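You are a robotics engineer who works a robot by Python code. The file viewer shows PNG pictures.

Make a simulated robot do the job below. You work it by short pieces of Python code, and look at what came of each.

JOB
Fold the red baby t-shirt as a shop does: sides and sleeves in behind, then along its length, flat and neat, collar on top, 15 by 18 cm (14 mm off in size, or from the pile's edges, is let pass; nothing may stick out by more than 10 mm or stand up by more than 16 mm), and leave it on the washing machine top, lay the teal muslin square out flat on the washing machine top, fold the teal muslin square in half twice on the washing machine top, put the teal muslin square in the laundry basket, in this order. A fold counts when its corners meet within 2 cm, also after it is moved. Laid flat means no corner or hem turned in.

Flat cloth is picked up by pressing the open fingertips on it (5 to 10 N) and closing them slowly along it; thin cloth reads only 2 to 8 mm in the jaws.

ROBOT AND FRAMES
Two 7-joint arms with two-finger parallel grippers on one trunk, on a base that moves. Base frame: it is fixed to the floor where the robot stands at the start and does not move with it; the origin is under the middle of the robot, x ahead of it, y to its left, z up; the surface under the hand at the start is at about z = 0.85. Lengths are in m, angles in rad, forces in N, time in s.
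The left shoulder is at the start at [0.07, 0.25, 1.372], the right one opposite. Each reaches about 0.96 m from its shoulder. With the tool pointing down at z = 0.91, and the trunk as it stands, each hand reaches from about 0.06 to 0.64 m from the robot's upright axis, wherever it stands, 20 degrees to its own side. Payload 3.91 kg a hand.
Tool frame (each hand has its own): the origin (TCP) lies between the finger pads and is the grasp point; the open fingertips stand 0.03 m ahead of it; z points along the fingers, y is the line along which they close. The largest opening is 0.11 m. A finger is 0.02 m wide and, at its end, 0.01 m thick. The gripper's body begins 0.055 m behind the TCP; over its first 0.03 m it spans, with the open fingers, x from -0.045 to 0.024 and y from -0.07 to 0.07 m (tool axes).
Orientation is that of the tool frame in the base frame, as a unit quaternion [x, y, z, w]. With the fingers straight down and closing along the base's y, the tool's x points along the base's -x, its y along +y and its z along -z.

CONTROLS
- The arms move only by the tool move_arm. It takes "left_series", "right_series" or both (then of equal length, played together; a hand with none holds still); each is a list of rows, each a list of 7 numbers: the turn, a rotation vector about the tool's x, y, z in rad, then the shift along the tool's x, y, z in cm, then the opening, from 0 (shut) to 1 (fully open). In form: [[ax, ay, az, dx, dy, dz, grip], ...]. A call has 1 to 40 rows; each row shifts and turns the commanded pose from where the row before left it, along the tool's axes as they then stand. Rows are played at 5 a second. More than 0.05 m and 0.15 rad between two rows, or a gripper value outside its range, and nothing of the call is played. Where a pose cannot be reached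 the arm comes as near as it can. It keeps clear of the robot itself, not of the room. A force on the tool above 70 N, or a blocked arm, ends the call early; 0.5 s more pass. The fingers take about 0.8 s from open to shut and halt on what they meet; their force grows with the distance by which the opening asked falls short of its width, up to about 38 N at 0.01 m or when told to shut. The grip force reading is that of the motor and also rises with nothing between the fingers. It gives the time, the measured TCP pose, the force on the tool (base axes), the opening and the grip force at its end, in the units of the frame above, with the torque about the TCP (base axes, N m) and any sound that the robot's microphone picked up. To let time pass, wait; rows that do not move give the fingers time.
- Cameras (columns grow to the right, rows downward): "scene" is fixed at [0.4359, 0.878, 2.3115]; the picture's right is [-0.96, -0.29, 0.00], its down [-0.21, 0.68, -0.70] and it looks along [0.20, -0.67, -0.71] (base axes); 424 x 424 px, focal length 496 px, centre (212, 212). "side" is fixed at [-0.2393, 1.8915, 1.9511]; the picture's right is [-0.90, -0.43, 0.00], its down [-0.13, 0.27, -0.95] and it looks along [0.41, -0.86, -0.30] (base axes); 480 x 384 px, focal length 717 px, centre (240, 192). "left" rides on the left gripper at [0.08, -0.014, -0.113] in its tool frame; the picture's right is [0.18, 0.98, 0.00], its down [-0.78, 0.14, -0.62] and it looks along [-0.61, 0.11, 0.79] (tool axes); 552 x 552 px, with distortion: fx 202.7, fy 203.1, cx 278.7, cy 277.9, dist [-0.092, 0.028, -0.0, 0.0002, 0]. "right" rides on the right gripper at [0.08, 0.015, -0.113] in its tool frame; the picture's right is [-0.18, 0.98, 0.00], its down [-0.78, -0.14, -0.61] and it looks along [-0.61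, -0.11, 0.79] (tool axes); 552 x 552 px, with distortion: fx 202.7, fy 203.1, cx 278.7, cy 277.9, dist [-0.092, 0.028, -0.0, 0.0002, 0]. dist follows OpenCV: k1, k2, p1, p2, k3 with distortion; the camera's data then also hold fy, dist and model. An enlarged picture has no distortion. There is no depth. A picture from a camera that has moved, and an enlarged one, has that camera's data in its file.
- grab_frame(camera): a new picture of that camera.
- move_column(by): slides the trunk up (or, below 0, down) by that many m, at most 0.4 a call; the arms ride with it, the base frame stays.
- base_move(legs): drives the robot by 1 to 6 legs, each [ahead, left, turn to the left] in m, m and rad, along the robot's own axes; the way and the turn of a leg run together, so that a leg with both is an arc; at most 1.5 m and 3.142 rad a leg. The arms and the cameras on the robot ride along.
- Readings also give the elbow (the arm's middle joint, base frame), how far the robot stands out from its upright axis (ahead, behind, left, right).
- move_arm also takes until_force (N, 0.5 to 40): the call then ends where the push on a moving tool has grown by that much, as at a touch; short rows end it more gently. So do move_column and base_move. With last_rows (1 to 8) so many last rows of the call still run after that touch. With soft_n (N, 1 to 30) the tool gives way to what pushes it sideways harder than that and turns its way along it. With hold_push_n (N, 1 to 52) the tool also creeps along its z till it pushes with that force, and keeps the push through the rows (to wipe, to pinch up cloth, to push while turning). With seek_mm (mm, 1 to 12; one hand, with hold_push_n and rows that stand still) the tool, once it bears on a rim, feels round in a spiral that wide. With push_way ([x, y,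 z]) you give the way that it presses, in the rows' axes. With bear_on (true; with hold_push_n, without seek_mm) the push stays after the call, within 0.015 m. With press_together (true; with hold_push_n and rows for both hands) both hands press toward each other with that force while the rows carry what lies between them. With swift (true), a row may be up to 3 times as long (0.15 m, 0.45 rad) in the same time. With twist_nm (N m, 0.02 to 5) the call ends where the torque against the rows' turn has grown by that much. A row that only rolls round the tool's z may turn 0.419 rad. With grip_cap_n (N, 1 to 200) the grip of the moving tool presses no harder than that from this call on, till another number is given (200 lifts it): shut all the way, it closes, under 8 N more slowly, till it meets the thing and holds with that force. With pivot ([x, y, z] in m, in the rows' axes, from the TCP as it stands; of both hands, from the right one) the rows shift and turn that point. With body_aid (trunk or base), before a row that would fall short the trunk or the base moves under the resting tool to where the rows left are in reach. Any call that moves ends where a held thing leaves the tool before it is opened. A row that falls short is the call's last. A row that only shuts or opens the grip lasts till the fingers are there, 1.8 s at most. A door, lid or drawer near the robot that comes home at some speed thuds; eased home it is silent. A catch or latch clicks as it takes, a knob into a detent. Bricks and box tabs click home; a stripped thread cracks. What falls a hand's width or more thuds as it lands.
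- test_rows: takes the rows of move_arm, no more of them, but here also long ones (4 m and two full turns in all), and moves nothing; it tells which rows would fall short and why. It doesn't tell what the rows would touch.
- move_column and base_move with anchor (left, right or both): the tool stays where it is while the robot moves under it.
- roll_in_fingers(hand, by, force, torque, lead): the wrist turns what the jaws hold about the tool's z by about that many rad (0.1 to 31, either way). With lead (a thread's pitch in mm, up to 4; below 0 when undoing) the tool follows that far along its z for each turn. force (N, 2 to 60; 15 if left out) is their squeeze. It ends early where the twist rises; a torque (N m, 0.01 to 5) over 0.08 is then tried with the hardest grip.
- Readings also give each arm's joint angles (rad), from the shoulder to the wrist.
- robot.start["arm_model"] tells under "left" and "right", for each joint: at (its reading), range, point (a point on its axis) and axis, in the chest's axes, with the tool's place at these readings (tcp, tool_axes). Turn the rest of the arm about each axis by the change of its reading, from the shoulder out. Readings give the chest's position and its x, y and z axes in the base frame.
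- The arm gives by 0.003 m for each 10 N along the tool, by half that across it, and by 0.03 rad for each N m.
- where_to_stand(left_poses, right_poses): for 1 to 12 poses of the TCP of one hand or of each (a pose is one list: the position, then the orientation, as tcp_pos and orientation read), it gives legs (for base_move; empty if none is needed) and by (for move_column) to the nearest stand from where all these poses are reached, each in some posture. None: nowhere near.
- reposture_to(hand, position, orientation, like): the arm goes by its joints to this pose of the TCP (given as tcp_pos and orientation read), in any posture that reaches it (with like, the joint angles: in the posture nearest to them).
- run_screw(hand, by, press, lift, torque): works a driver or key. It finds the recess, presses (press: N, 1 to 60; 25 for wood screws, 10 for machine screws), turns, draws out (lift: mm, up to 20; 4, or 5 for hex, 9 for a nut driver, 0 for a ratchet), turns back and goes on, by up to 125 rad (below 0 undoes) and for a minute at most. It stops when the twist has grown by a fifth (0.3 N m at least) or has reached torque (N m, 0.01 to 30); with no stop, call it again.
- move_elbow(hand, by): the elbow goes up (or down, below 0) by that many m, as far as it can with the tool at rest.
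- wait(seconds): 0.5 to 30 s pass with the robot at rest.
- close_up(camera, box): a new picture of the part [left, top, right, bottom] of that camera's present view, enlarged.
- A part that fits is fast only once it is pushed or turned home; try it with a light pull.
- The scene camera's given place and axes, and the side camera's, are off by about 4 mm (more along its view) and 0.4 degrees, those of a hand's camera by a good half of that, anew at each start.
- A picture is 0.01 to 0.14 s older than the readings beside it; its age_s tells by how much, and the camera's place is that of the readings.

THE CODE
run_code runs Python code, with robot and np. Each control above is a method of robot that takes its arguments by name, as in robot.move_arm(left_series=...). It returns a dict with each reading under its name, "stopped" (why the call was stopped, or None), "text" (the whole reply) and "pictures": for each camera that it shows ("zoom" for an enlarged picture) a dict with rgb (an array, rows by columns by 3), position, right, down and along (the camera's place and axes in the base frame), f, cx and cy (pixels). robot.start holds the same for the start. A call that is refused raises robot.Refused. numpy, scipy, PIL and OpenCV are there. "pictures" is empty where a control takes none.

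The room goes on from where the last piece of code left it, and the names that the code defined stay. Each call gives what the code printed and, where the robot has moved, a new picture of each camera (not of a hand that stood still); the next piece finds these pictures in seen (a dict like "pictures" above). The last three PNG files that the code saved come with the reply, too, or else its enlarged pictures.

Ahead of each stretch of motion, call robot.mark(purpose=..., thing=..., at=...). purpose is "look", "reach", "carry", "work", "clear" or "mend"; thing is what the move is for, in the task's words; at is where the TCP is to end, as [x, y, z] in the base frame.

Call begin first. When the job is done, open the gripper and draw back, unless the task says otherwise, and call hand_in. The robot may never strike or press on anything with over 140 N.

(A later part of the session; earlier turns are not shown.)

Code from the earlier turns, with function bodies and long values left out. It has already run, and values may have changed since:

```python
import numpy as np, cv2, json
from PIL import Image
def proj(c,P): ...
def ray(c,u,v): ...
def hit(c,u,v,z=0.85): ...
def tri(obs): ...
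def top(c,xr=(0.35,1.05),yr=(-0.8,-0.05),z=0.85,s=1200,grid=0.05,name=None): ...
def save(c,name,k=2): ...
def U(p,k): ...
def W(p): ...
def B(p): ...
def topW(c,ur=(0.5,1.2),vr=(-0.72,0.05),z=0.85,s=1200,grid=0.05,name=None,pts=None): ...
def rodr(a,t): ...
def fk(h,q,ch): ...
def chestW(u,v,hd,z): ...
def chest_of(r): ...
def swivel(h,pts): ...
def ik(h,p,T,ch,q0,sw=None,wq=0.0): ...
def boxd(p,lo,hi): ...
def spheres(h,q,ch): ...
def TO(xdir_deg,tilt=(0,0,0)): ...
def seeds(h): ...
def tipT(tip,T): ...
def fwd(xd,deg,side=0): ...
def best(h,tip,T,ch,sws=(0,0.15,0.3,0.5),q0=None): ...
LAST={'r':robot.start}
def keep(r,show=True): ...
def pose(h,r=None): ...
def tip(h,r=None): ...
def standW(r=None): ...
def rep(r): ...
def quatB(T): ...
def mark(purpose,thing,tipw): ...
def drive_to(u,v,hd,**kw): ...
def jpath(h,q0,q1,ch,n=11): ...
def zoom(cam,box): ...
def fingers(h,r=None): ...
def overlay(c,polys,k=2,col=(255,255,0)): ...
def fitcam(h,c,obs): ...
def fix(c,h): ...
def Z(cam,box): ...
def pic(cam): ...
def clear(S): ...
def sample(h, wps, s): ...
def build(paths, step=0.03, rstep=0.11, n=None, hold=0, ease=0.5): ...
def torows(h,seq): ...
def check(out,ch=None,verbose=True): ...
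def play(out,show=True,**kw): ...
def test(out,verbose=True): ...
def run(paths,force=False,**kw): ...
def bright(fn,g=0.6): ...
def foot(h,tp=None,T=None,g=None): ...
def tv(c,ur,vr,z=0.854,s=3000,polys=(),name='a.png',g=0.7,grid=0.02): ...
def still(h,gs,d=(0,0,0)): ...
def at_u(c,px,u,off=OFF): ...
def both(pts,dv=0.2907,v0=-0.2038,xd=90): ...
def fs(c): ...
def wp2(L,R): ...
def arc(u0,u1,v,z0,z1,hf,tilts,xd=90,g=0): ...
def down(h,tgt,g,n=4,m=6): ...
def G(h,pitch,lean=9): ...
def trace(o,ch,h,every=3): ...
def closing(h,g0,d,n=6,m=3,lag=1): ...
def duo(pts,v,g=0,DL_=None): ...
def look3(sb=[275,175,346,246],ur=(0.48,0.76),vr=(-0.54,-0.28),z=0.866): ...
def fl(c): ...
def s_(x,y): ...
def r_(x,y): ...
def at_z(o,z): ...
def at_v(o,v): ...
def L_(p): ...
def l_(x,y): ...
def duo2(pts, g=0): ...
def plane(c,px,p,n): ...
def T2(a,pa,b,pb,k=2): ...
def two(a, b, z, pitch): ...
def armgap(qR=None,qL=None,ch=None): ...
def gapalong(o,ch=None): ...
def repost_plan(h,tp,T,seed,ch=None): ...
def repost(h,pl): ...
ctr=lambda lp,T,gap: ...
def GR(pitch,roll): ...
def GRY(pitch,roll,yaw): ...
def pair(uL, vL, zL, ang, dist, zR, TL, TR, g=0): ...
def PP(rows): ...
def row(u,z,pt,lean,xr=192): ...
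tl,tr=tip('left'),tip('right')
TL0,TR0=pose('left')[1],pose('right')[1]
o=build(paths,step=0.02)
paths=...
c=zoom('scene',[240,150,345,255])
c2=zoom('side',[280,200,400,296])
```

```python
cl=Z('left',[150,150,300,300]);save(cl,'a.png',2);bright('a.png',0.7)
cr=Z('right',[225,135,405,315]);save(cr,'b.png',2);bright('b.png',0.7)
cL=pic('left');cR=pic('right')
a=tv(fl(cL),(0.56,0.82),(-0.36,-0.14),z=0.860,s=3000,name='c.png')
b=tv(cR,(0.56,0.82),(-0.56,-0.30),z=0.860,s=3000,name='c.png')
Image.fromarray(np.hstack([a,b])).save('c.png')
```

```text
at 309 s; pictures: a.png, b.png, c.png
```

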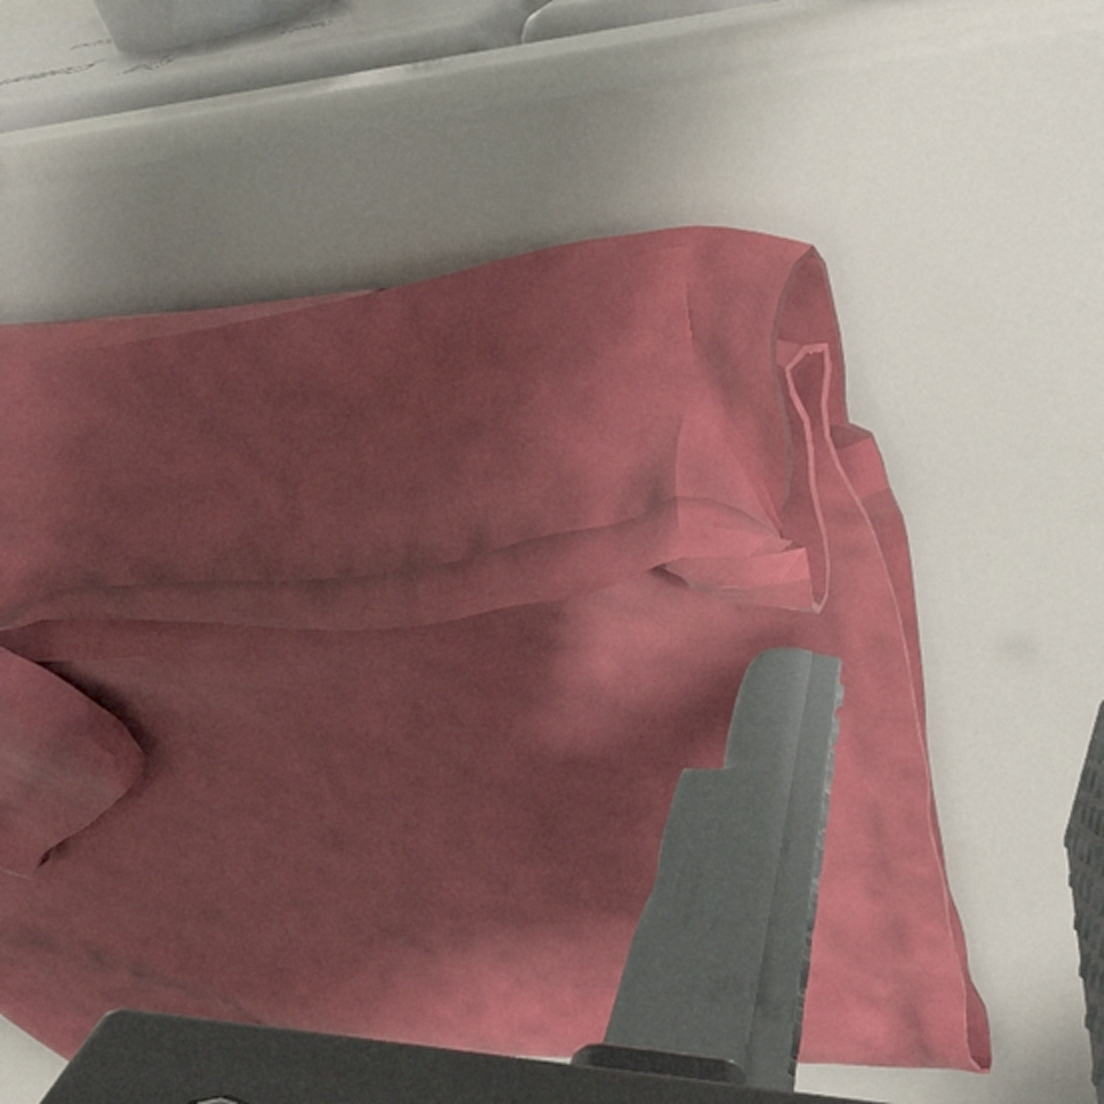

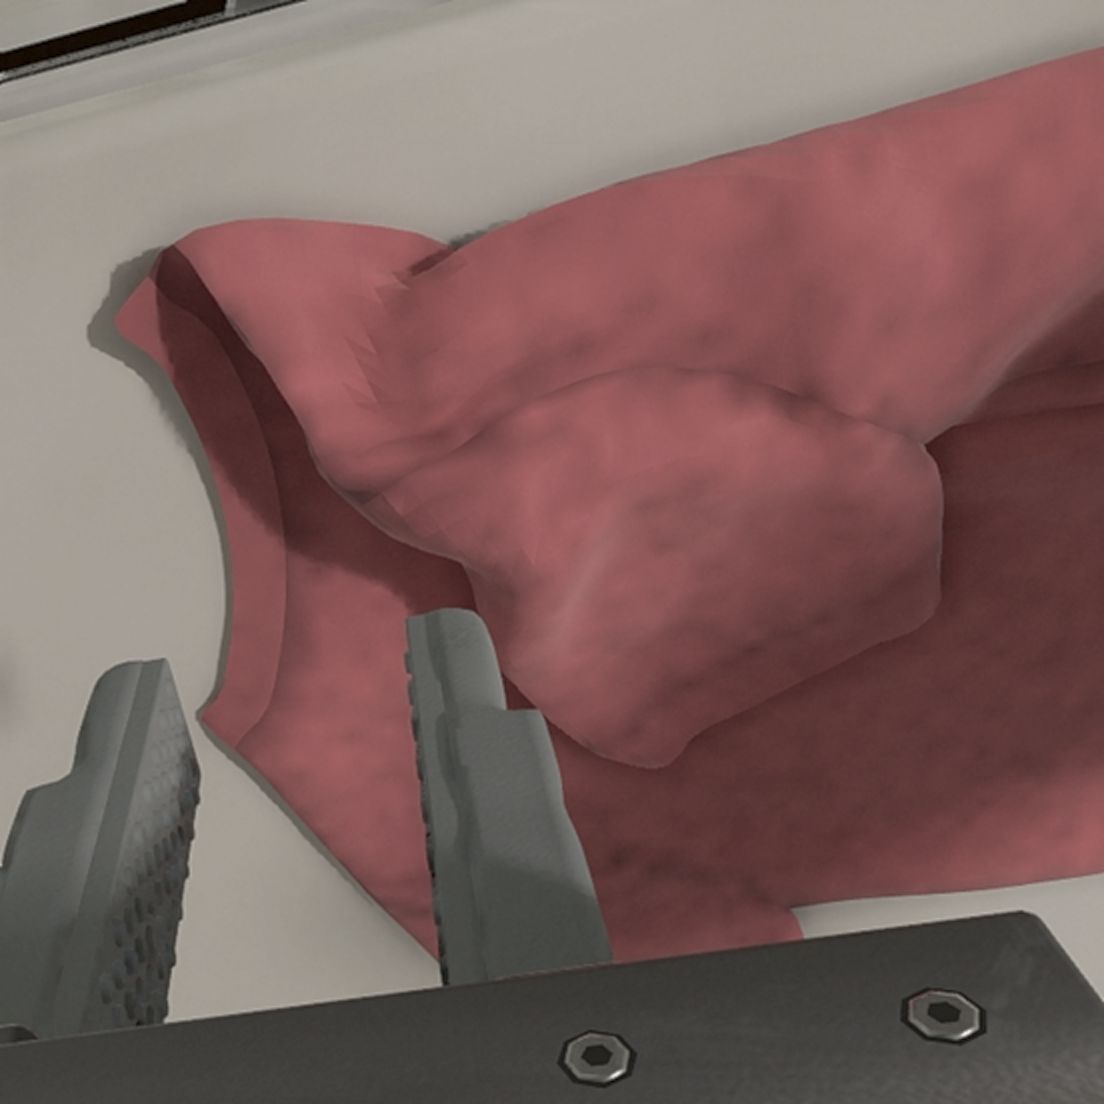

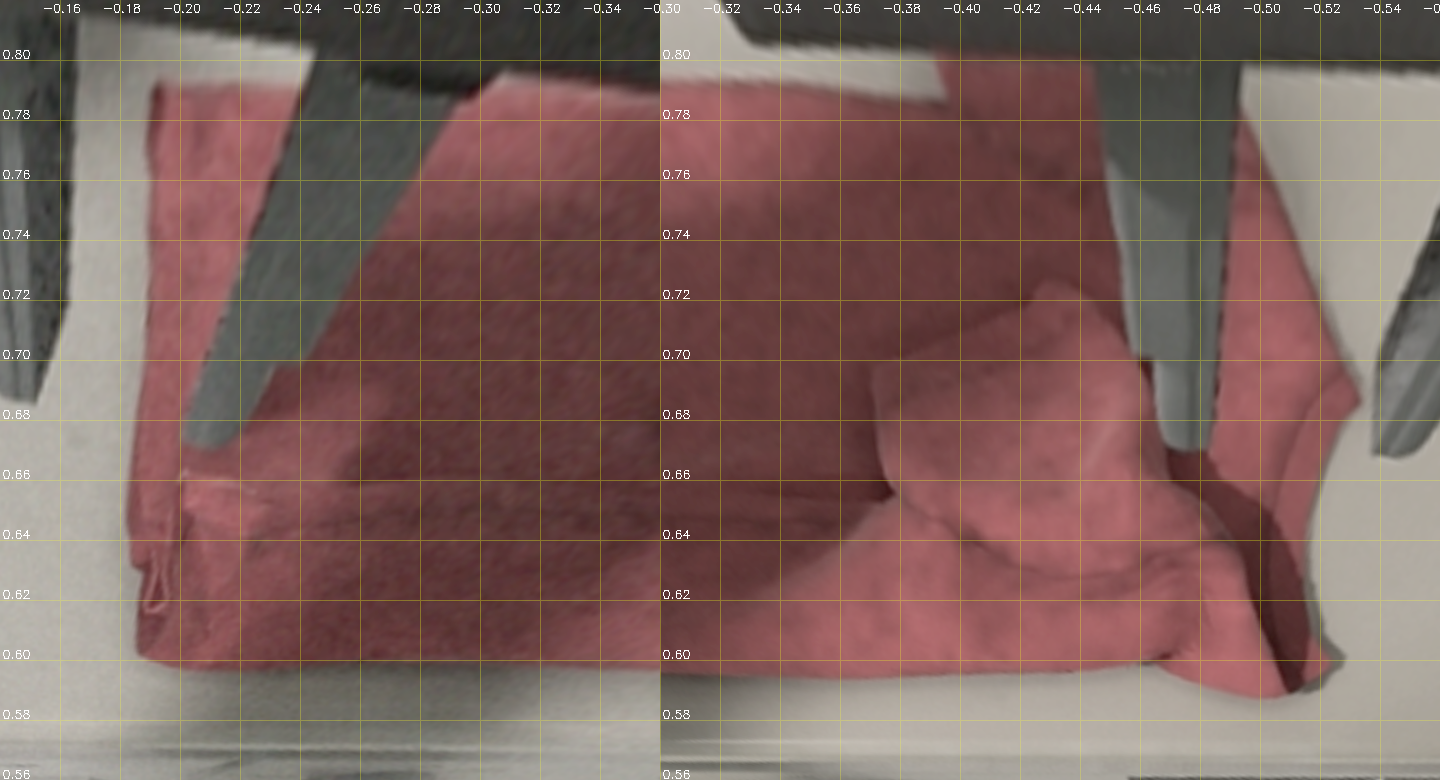

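```python
cs=fs(zoom('scene',[295,180,335,220]));save(cs,'a.png',2);bright('a.png',0.7)
cr=Z('right',[230,150,330,250]);save(cr,'b.png',2);bright('b.png',0.7)
cl=fl(Z('left',[50,170,170,290]));save(cl,'c.png',2);bright('c.png',0.7)
```

```text
at 309 s; pictures: a.png, b.png, c.png
```

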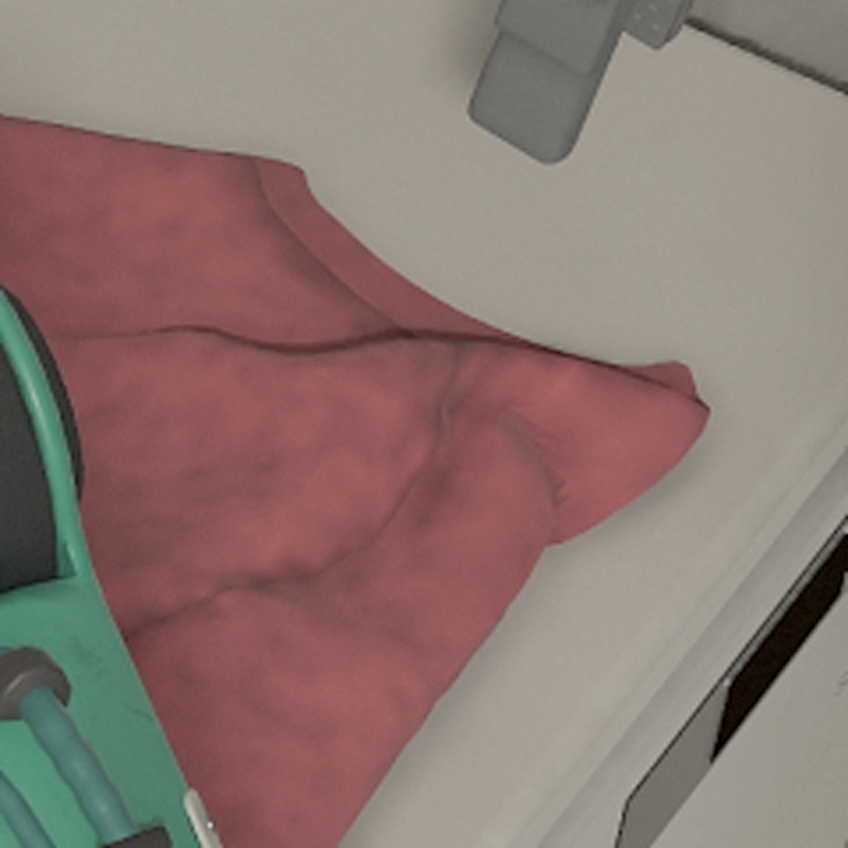

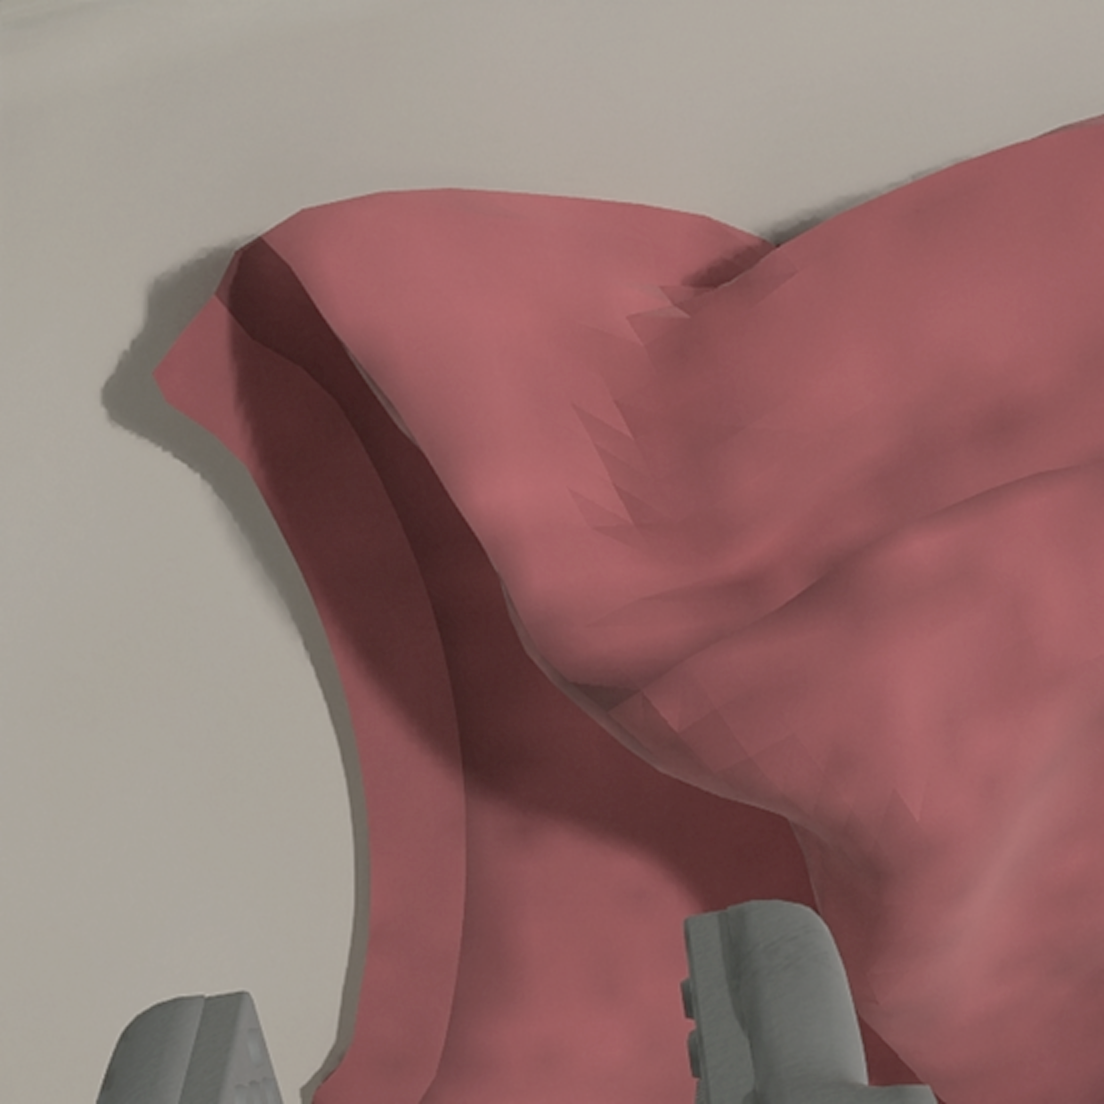

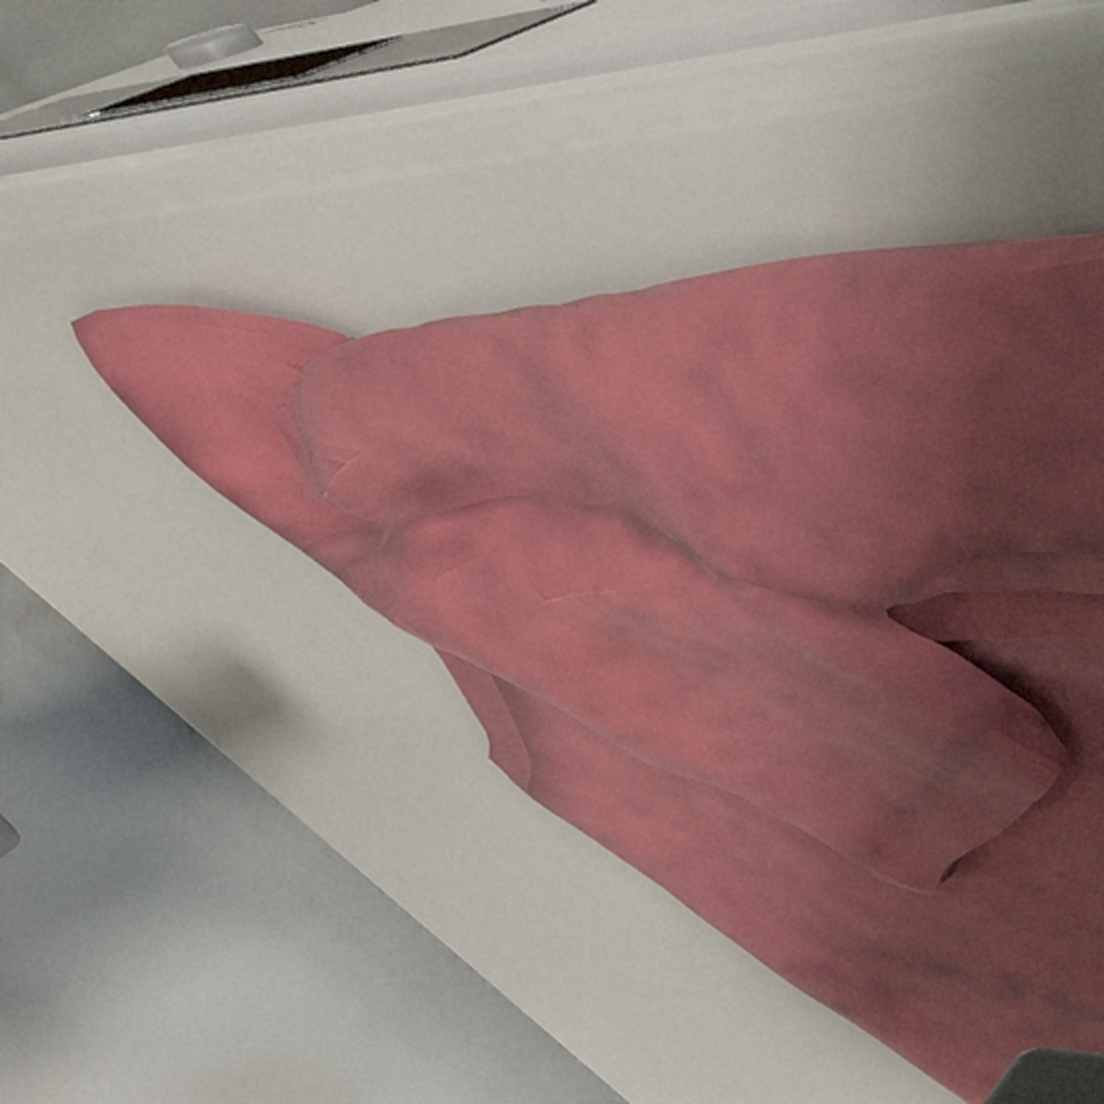

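```python
print('collar tip',T2(cs,(688,366),cr,(155,372)))
print('fold top',T2(cs,(708,410),cr,(262,238)),T2(cl,(72,322),cr,(262,238)))
print('seam end',T2(cs,(460,340),cr,(600,705)),T2(cl,(305,545),cr,(600,705)))
print('notch',T2(cs,(550,545),cr,(778,245)),T2(cl,(355,338),cr,(778,245)))
print('far collar',T2(cs,(303,170),cr,(303,1098)),T2(cl,(489,756),cr,(303,1098)))
```

```text
collar tip (array([ 0.5993, -0.5241,  0.8533]), 2.2)
fold top (array([ 0.5885, -0.5093,  0.8588]), 2.0) (array([ 0.5896, -0.5087,  0.8627]), 2.4)
seam end (array([ 0.6341, -0.4866,  0.8713]), 3.6) (array([ 0.6315, -0.4866,  0.8749]), 4.7)
notch (array([ 0.5998, -0.462 ,  0.8541]), 5.1) (array([ 0.6018, -0.4621,  0.8555]), 0.4)
far collar (array([ 0.6914, -0.5363,  0.8494]), 4.2) (array([ 0.6928, -0.5369,  0.8514]), 0.6)
at 309 s; pictures: none, as the robot has not moved
```

```python
pR,TR_,gR=two((0.705,-0.473),(0.640,-0.470),0.885,-2.5)
pL,TL_,gL=two((0.680,-0.262),(0.640,-0.262),0.885,-3.5)
print(pR,gR,TR_.round(2));print(pL,gL,TL_.round(2))
pR,TR_,gR=two((0.640,-0.470),(0.705,-0.473),0.885,-2.5)
pL,TL_,gL=two((0.640,-0.262),(0.680,-0.262),0.885,-3.5)
print(pR,gR,TR_.round(2));print(pL,gL,TL_.round(2))
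```

```text
[ 0.6725 -0.4715  0.885 ] 0.055069193939989707 [[-0.05 -1.   -0.04]
 [-1.    0.05  0.  ]
 [ 0.    0.04 -1.  ]]
[ 0.66  -0.262  0.885] 0.030000000000000034 [[-0.   -1.   -0.06]
 [-1.    0.    0.  ]
 [ 0.    0.06 -1.  ]]
[ 0.6725 -0.4715  0.885 ] 0.055069193939989707 [[ 0.05  1.   -0.04]
 [ 1.   -0.05  0.  ]
 [-0.   -0.04 -1.  ]]
[ 0.66  -0.262  0.885] 0.030000000000000034 [[ 0.    1.   -0.06]
 [ 1.   -0.    0.  ]
 [-0.   -0.06 -1.  ]]
at 309 s; pictures: none, as the robot has not moved
```

```python
paths={'left':[(L_((0.655,-0.235,0.925)),fwd(112,0,-3),0.030),(L_(pL),TL_,gL)],
       'right':[((0.662,-0.476,0.925),fwd(118,2),0.045),(pR+[0,0,0.003],TR_,gR)]}
o=build(paths,step=0.03);print(check(o),test(o));print(gapalong(o))
```

```text
chk left 18 err 0.0000 marg [1.22 0.42 1.59 0.49 2.42 0.13 2.42] end sw 0.45 {}
 chk right 18 err 0.0000 marg [1.05 0.01 2.18 0.34 2.41 0.05 1.83] end sw -0.52 {'wall': 0.05}
  test: every row is in reach
True True
[0.182 0.175 0.167 0.159 0.151 0.145 0.132 0.114 0.097 0.082 0.07  0.061 0.054 0.051 0.047 0.041 0.038 0.036]
at 309 s; pictures: scene, side
```

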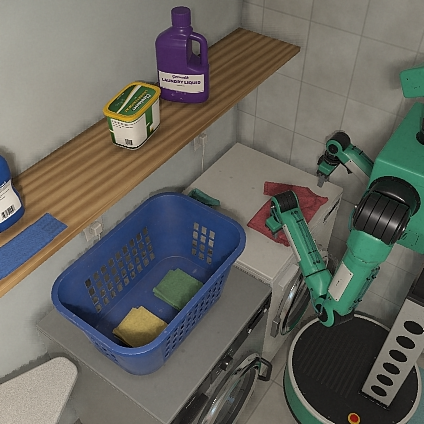

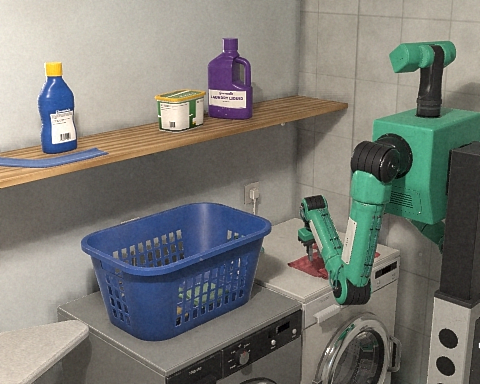

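```python
mark('mend','red baby t-shirt',pR)
r=play(o)
cL=Z('left',[150,120,400,370]);cR=Z('right',[150,120,400,370])
def ov(c,polys,name,k=2,g=0.7):
    im=cv2.resize(c['rgb'],None,fx=k,fy=k,interpolation=cv2.INTER_CUBIC);im=((im/255.)**g*255).astype(np.uint8)
    for P in polys:
        uv=np.array([proj(c,B(np.array(p))) for p in P]).reshape(-1,2)*k+(k-1)/2
        cv2.polylines(im,[np.round(uv).astype(np.int32)],True,(0,255,255),1,cv2.LINE_AA)
    Image.fromarray(im).save(name)
ov(cL,foot('left',np.r_[tip('left')[:2],0.855]),'a.png');ov(cR,foot('right',np.r_[tip('right')[:2],0.860]),'b.png')
```

```text
t 313.3 stopped None stand [ 0.2101 -0.2248  0.0236  1.4017]
  left tip [ 0.6516 -0.2738  0.8792] z [-0.06 -0.   -1.  ] x [ 0.  1. -0.] F [-0.7  0.3 -0.3] gap 0.0293 gf 0.0
     q [ 0.45  0.03 -0.98  1.55  0.44 -1.8  -0.57] elb [0.455 0.028 1.046] sw 0.45 {}
  right tip [ 0.6735 -0.4716  0.8873] z [-0.04  0.   -1.  ] x [ 0.05  1.   -0.  ] F [-0.5  0.9 -0.2] gap 0.0542 gf 0.0
     q [ 0.07 -0.18  0.18  1.86 -0.21 -1.93  1.41] elb [ 0.33  -0.402  1.01 ] sw -0.24 {'wall': 0.079}
at 313 s; pictures: scene, right, left, side, a.png, b.png
```

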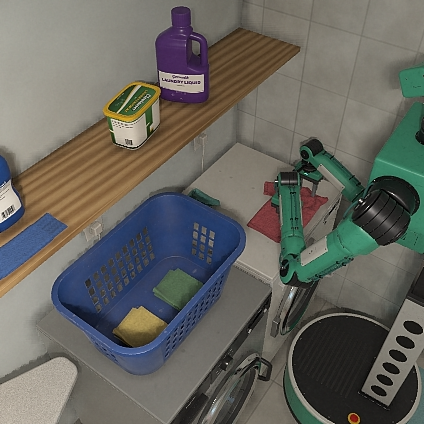

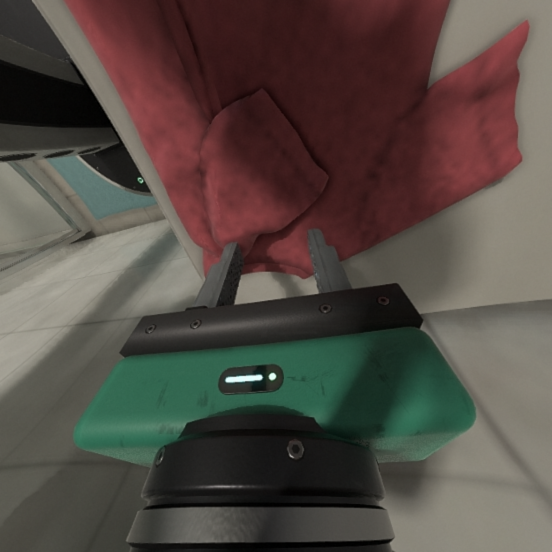

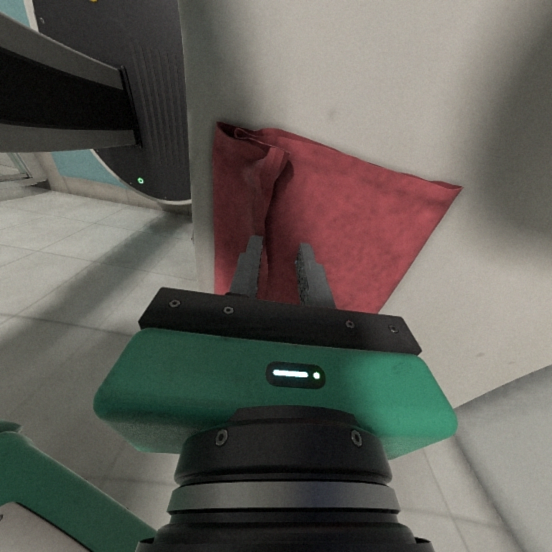

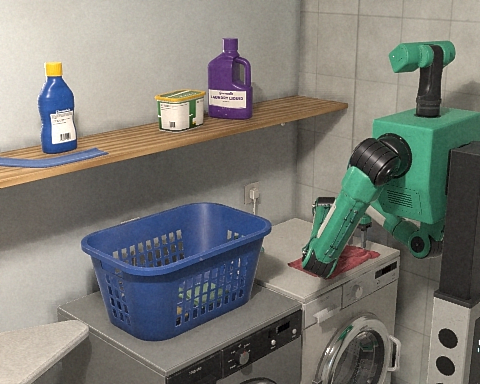

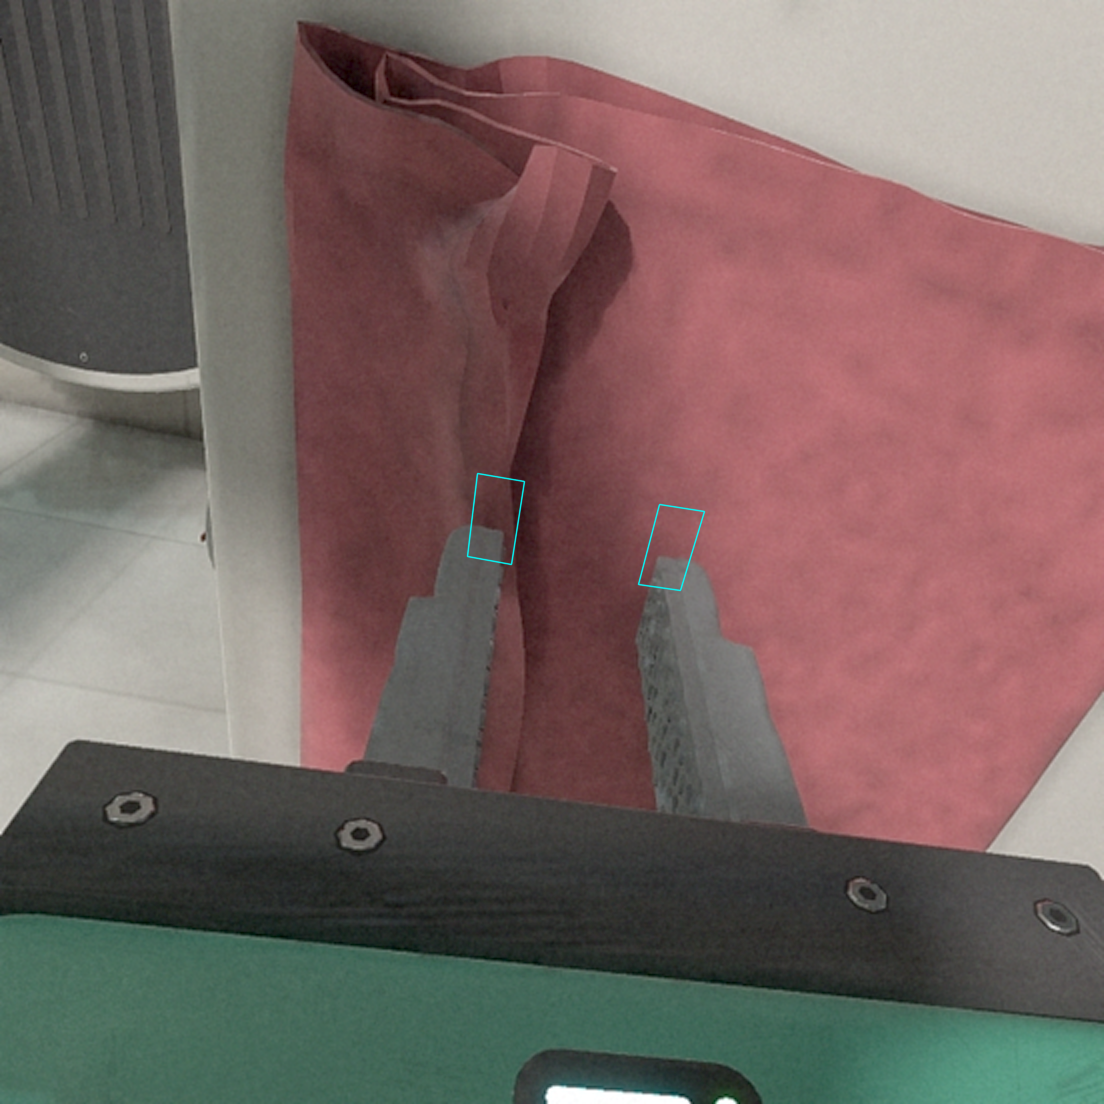

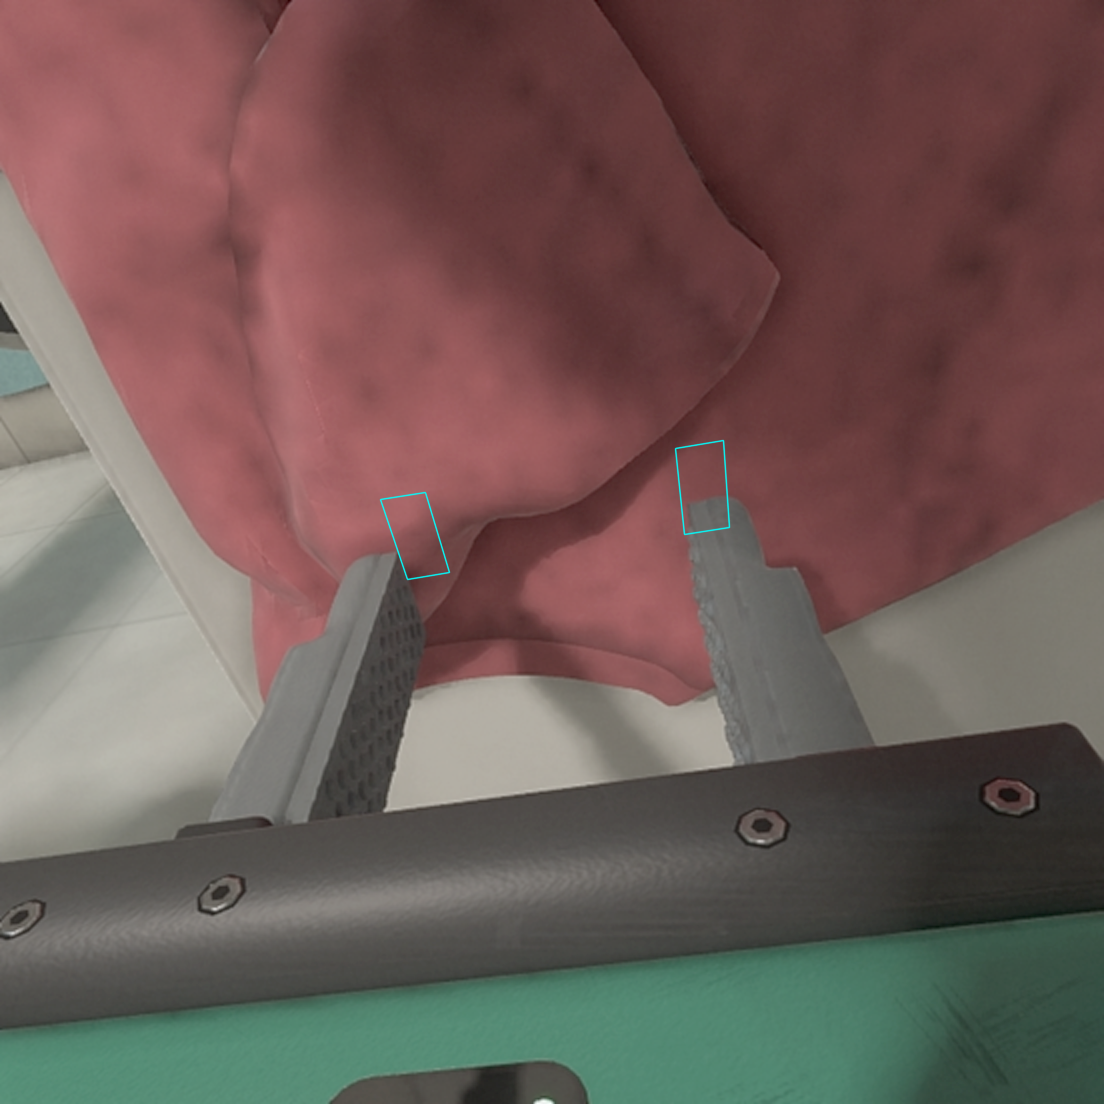

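```python
tl,tr=tip('left'),tip('right')
r=run({'left':[((tl[0]-0.005,tl[1],0.8555),TL_,gL)],'right':[((tr[0]-0.002,tr[1]+0.003,0.8605),TR_,gR)]},step=0.012,show=False)
r=play({'left':still('left',[gL]*6),'right':still('right',[gR]*6)},hold_push_n=5)
def opening(h,g0,g1,d,n=6,m=1,lag=0):
    p,T=pose(h);out=[]
    for i in range(n+m):
        a=min(1,(i+1)/n);b=np.clip((i+1-lag)/n,0,1)+1e-3*i
        out.append((p+np.array(d)*b,T,g0*(1-a)+g1*a))
    return out
r=play({'left':opening('left',gL,gL+0.014,(-0.007,0,0),n=4),'right':opening('right',gR,gR+0.016,(-0.003,0,0),n=4)},hold_push_n=5)
cL=Z('left',[150,100,400,350]);cR=Z('right',[150,100,400,350])
save(cL,'a.png');bright('a.png',0.7);save(cR,'b.png');bright('b.png',0.7)
c=zoom('scene',[240,150,345,255]);tv(fs(c),(0.55,0.90),(-0.58,-0.14),z=0.858,s=2400,name='c.png')
```

```text
chk left 3 err 0.0000 marg [1.58 0.43 1.57 0.99 2.42 0.23 2.42] end sw 0.45 {}
 chk right 3 err 0.0000 marg [1.21 0.22 2.38 0.68 2.66 0.1  1.58] end sw -0.24 {}
t 315.7 stopped None stand [ 0.2101 -0.2248  0.0236  1.4019]
  left tip [ 0.6464 -0.2737  0.854 ] z [-0.07 -0.   -1.  ] x [ 0.  1. -0.] F [0.9 0.4 4.9] gap 0.0293 gf 0.0
     q [ 0.43  0.03 -1.    1.51  0.43 -1.74 -0.58] elb [0.447 0.029 1.042] sw 0.45 {'top': 0.073}
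  right tip [ 0.6705 -0.4687  0.8585] z [-0.04  0.   -1.  ] x [ 0.05  1.   -0.  ] F [-0.4  0.2  4.4] gap 0.0542 gf 0.1
     q [ 0.04 -0.19  0.18  1.81 -0.2  -1.85  1.42] elb [ 0.319 -0.4    1.01 ] sw -0.25 {'wall': 0.08, 'top': 0.078}
t 317.0 stopped None stand [ 0.2101 -0.2248  0.0236  1.4018]
  left tip [ 0.6402 -0.274   0.8542] z [-0.06 -0.   -1.  ] x [ 0.  1. -0.] F [1.4 0.4 3.9] gap 0.0444 gf 0.0
     q [ 0.42  0.04 -1.    1.52  0.42 -1.74 -0.57] elb [0.443 0.031 1.04 ] sw 0.45 {'top': 0.073}
  right tip [ 0.6684 -0.4685  0.8589] z [-0.04 -0.   -1.  ] x [ 0.04  1.   -0.01] F [-0.1  0.2  4.1] gap 0.0708 gf 0.0
     q [ 0.04 -0.19  0.18  1.82 -0.21 -1.85  1.41] elb [ 0.316 -0.4    1.009] sw -0.25 {'wall': 0.08, 'top': 0.079}
at 317 s; pictures: scene, right, left, side, a.png, b.png, c.png
```

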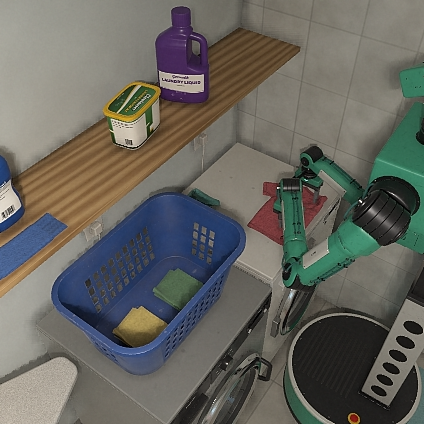

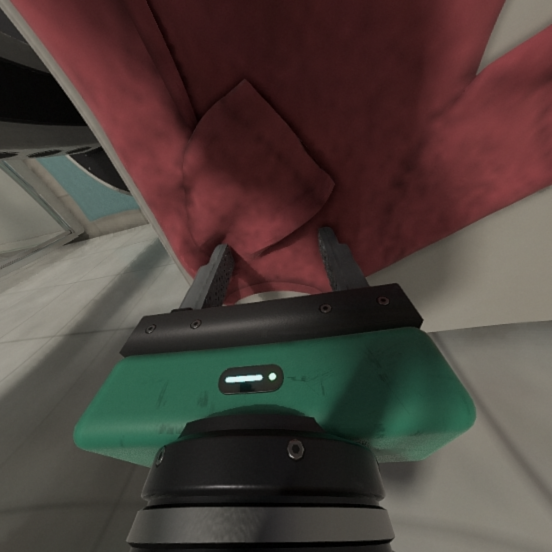

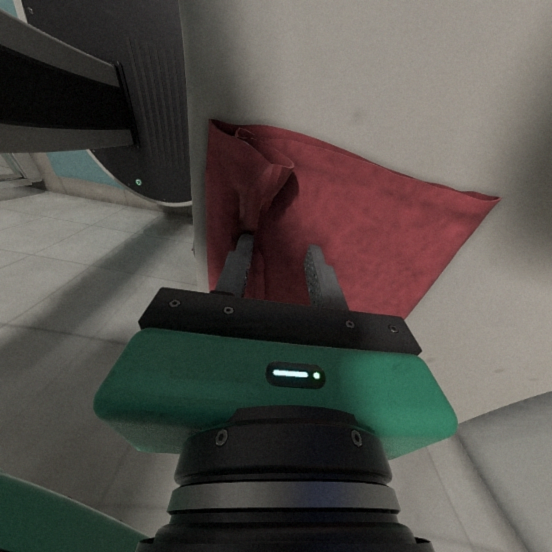

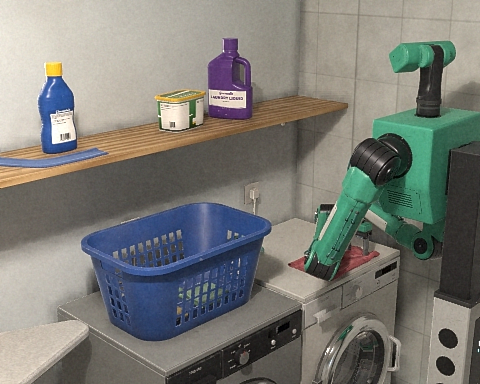

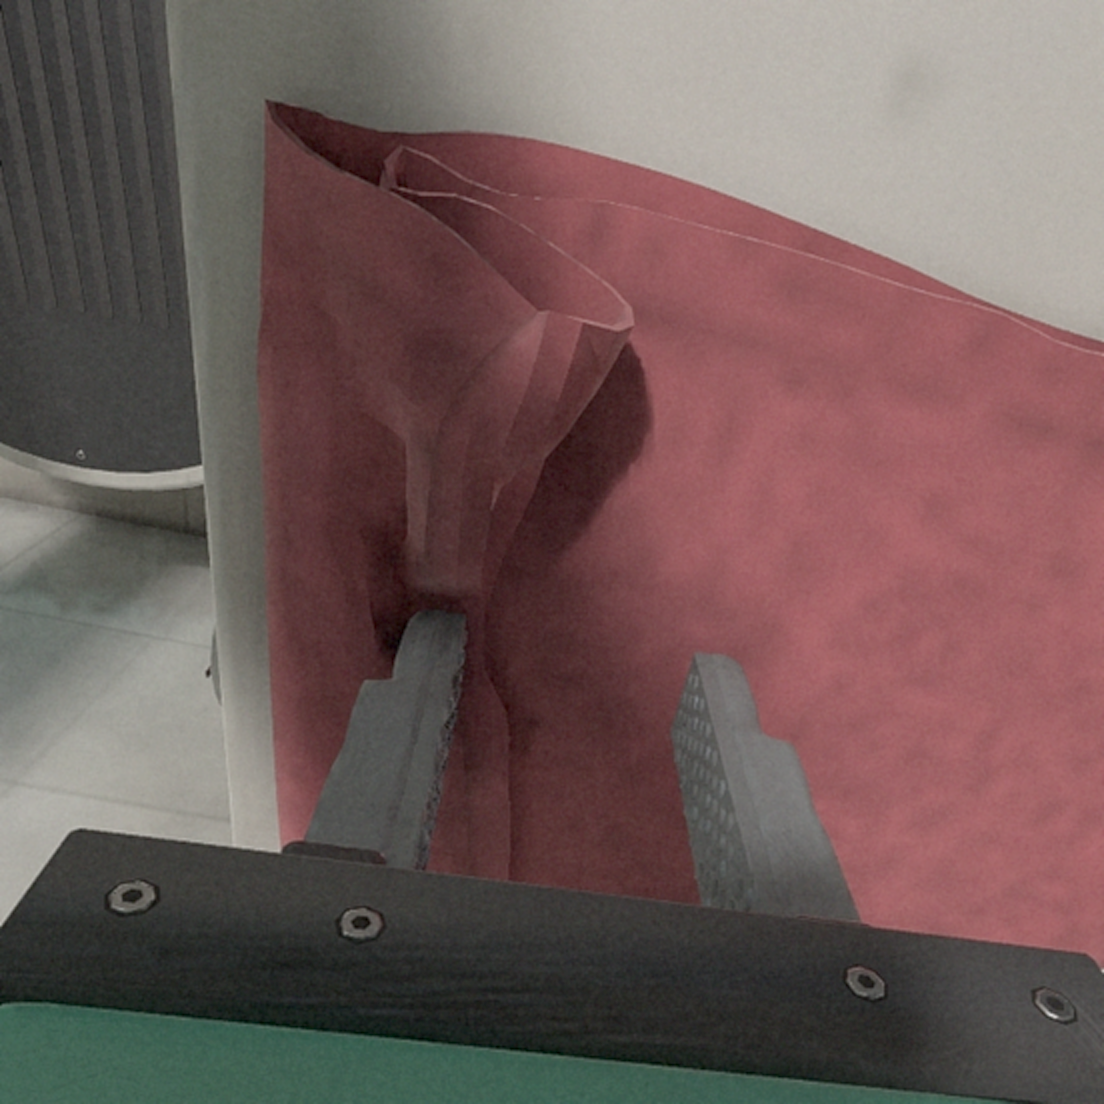

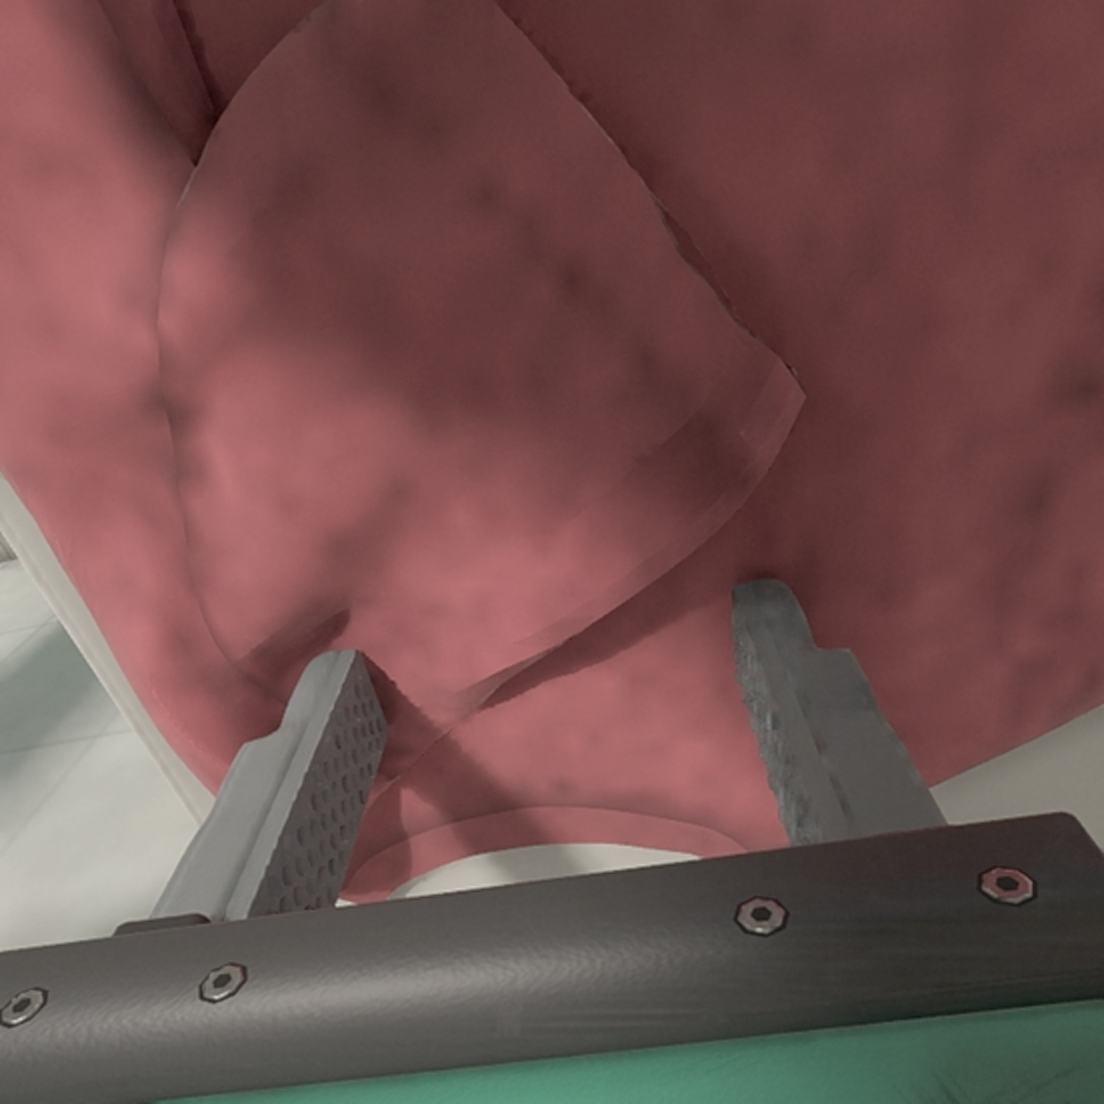

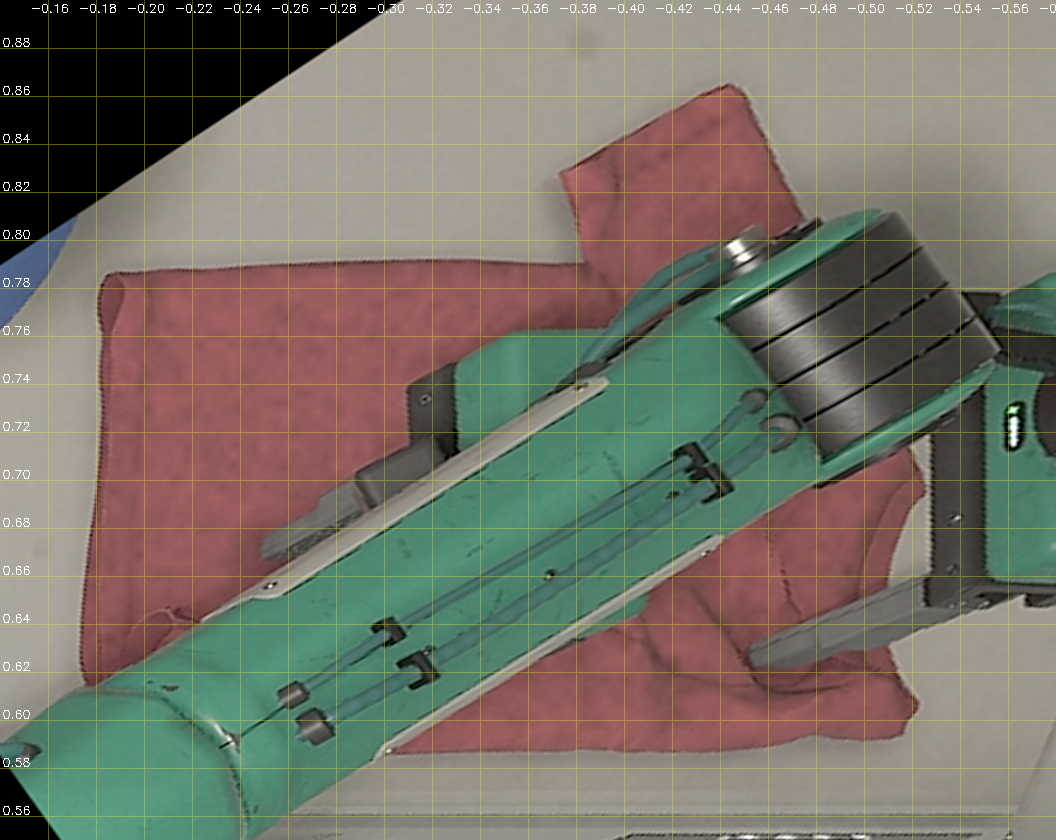

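```python
r=play({'left':opening('left',gL+0.014,gL+0.020,(-0.003,0,0),n=4),'right':opening('right',gR+0.016,gR+0.033,(-0.002,-0.002,0),n=4)},hold_push_n=5)
tl,tr=tip('left'),tip('right')
mark('reach','red baby t-shirt',(0.845,-0.44,0.885))
paths={'left':[(tl+[0,0,0.02],None,None),(L_((0.70,-0.225,0.915)),fwd(90,0),0.036),(L_((0.768,-0.203,0.895)),fwd(90,0),0.030)],
       'right':[(tr+[0,0,0.02],None,None),((0.74,-0.462,0.92),fwd(85,0),0.05),((0.838,-0.440,0.895),fwd(80,0),0.030)]}
o=build(paths,step=0.03);print(check(o),test(o));print(gapalong(o))
c=zoom('scene',[240,150,345,255]);tv(fs(c),(0.55,0.90),(-0.58,-0.14),z=0.858,s=2400,name='c.png')
```

```text
t 318.7 stopped None stand [ 0.2101 -0.2248  0.0236  1.4018]
  left tip [ 0.6375 -0.2741  0.8541] z [-0.06 -0.   -1.  ] x [ 0.  1. -0.] F [0.1 0.8 3.8] gap 0.0499 gf 0.0
     q [ 0.41  0.04 -1.01  1.53  0.42 -1.74 -0.57] elb [0.442 0.033 1.039] sw 0.45 {'top': 0.073}
  right tip [ 0.6667 -0.4696  0.859 ] z [-0.03 -0.   -1.  ] x [ 0.04  1.   -0.01] F [0.3 1.3 4.5] gap 0.0887 gf 0.0
     q [ 0.03 -0.18  0.18  1.82 -0.2  -1.85  1.4 ] elb [ 0.314 -0.4    1.009] sw -0.24 {'wall': 0.08, 'top': 0.079}
 chk left 9 err 0.0000 marg [1.57 0.44 1.57 0.91 2.36 0.18 2.26] end sw 0.57 {'basket': 0.053}
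 chk right 9 err 0.0000 marg [1.2  0.21 2.36 0.64 2.6  0.06 1.4 ] end sw -0.29 {}
  test: every row is in reach
True True
[0.034 0.037 0.047 0.06  0.067 0.071 0.073 0.073 0.073]
at 319 s; pictures: scene, right, left, side, c.png
```

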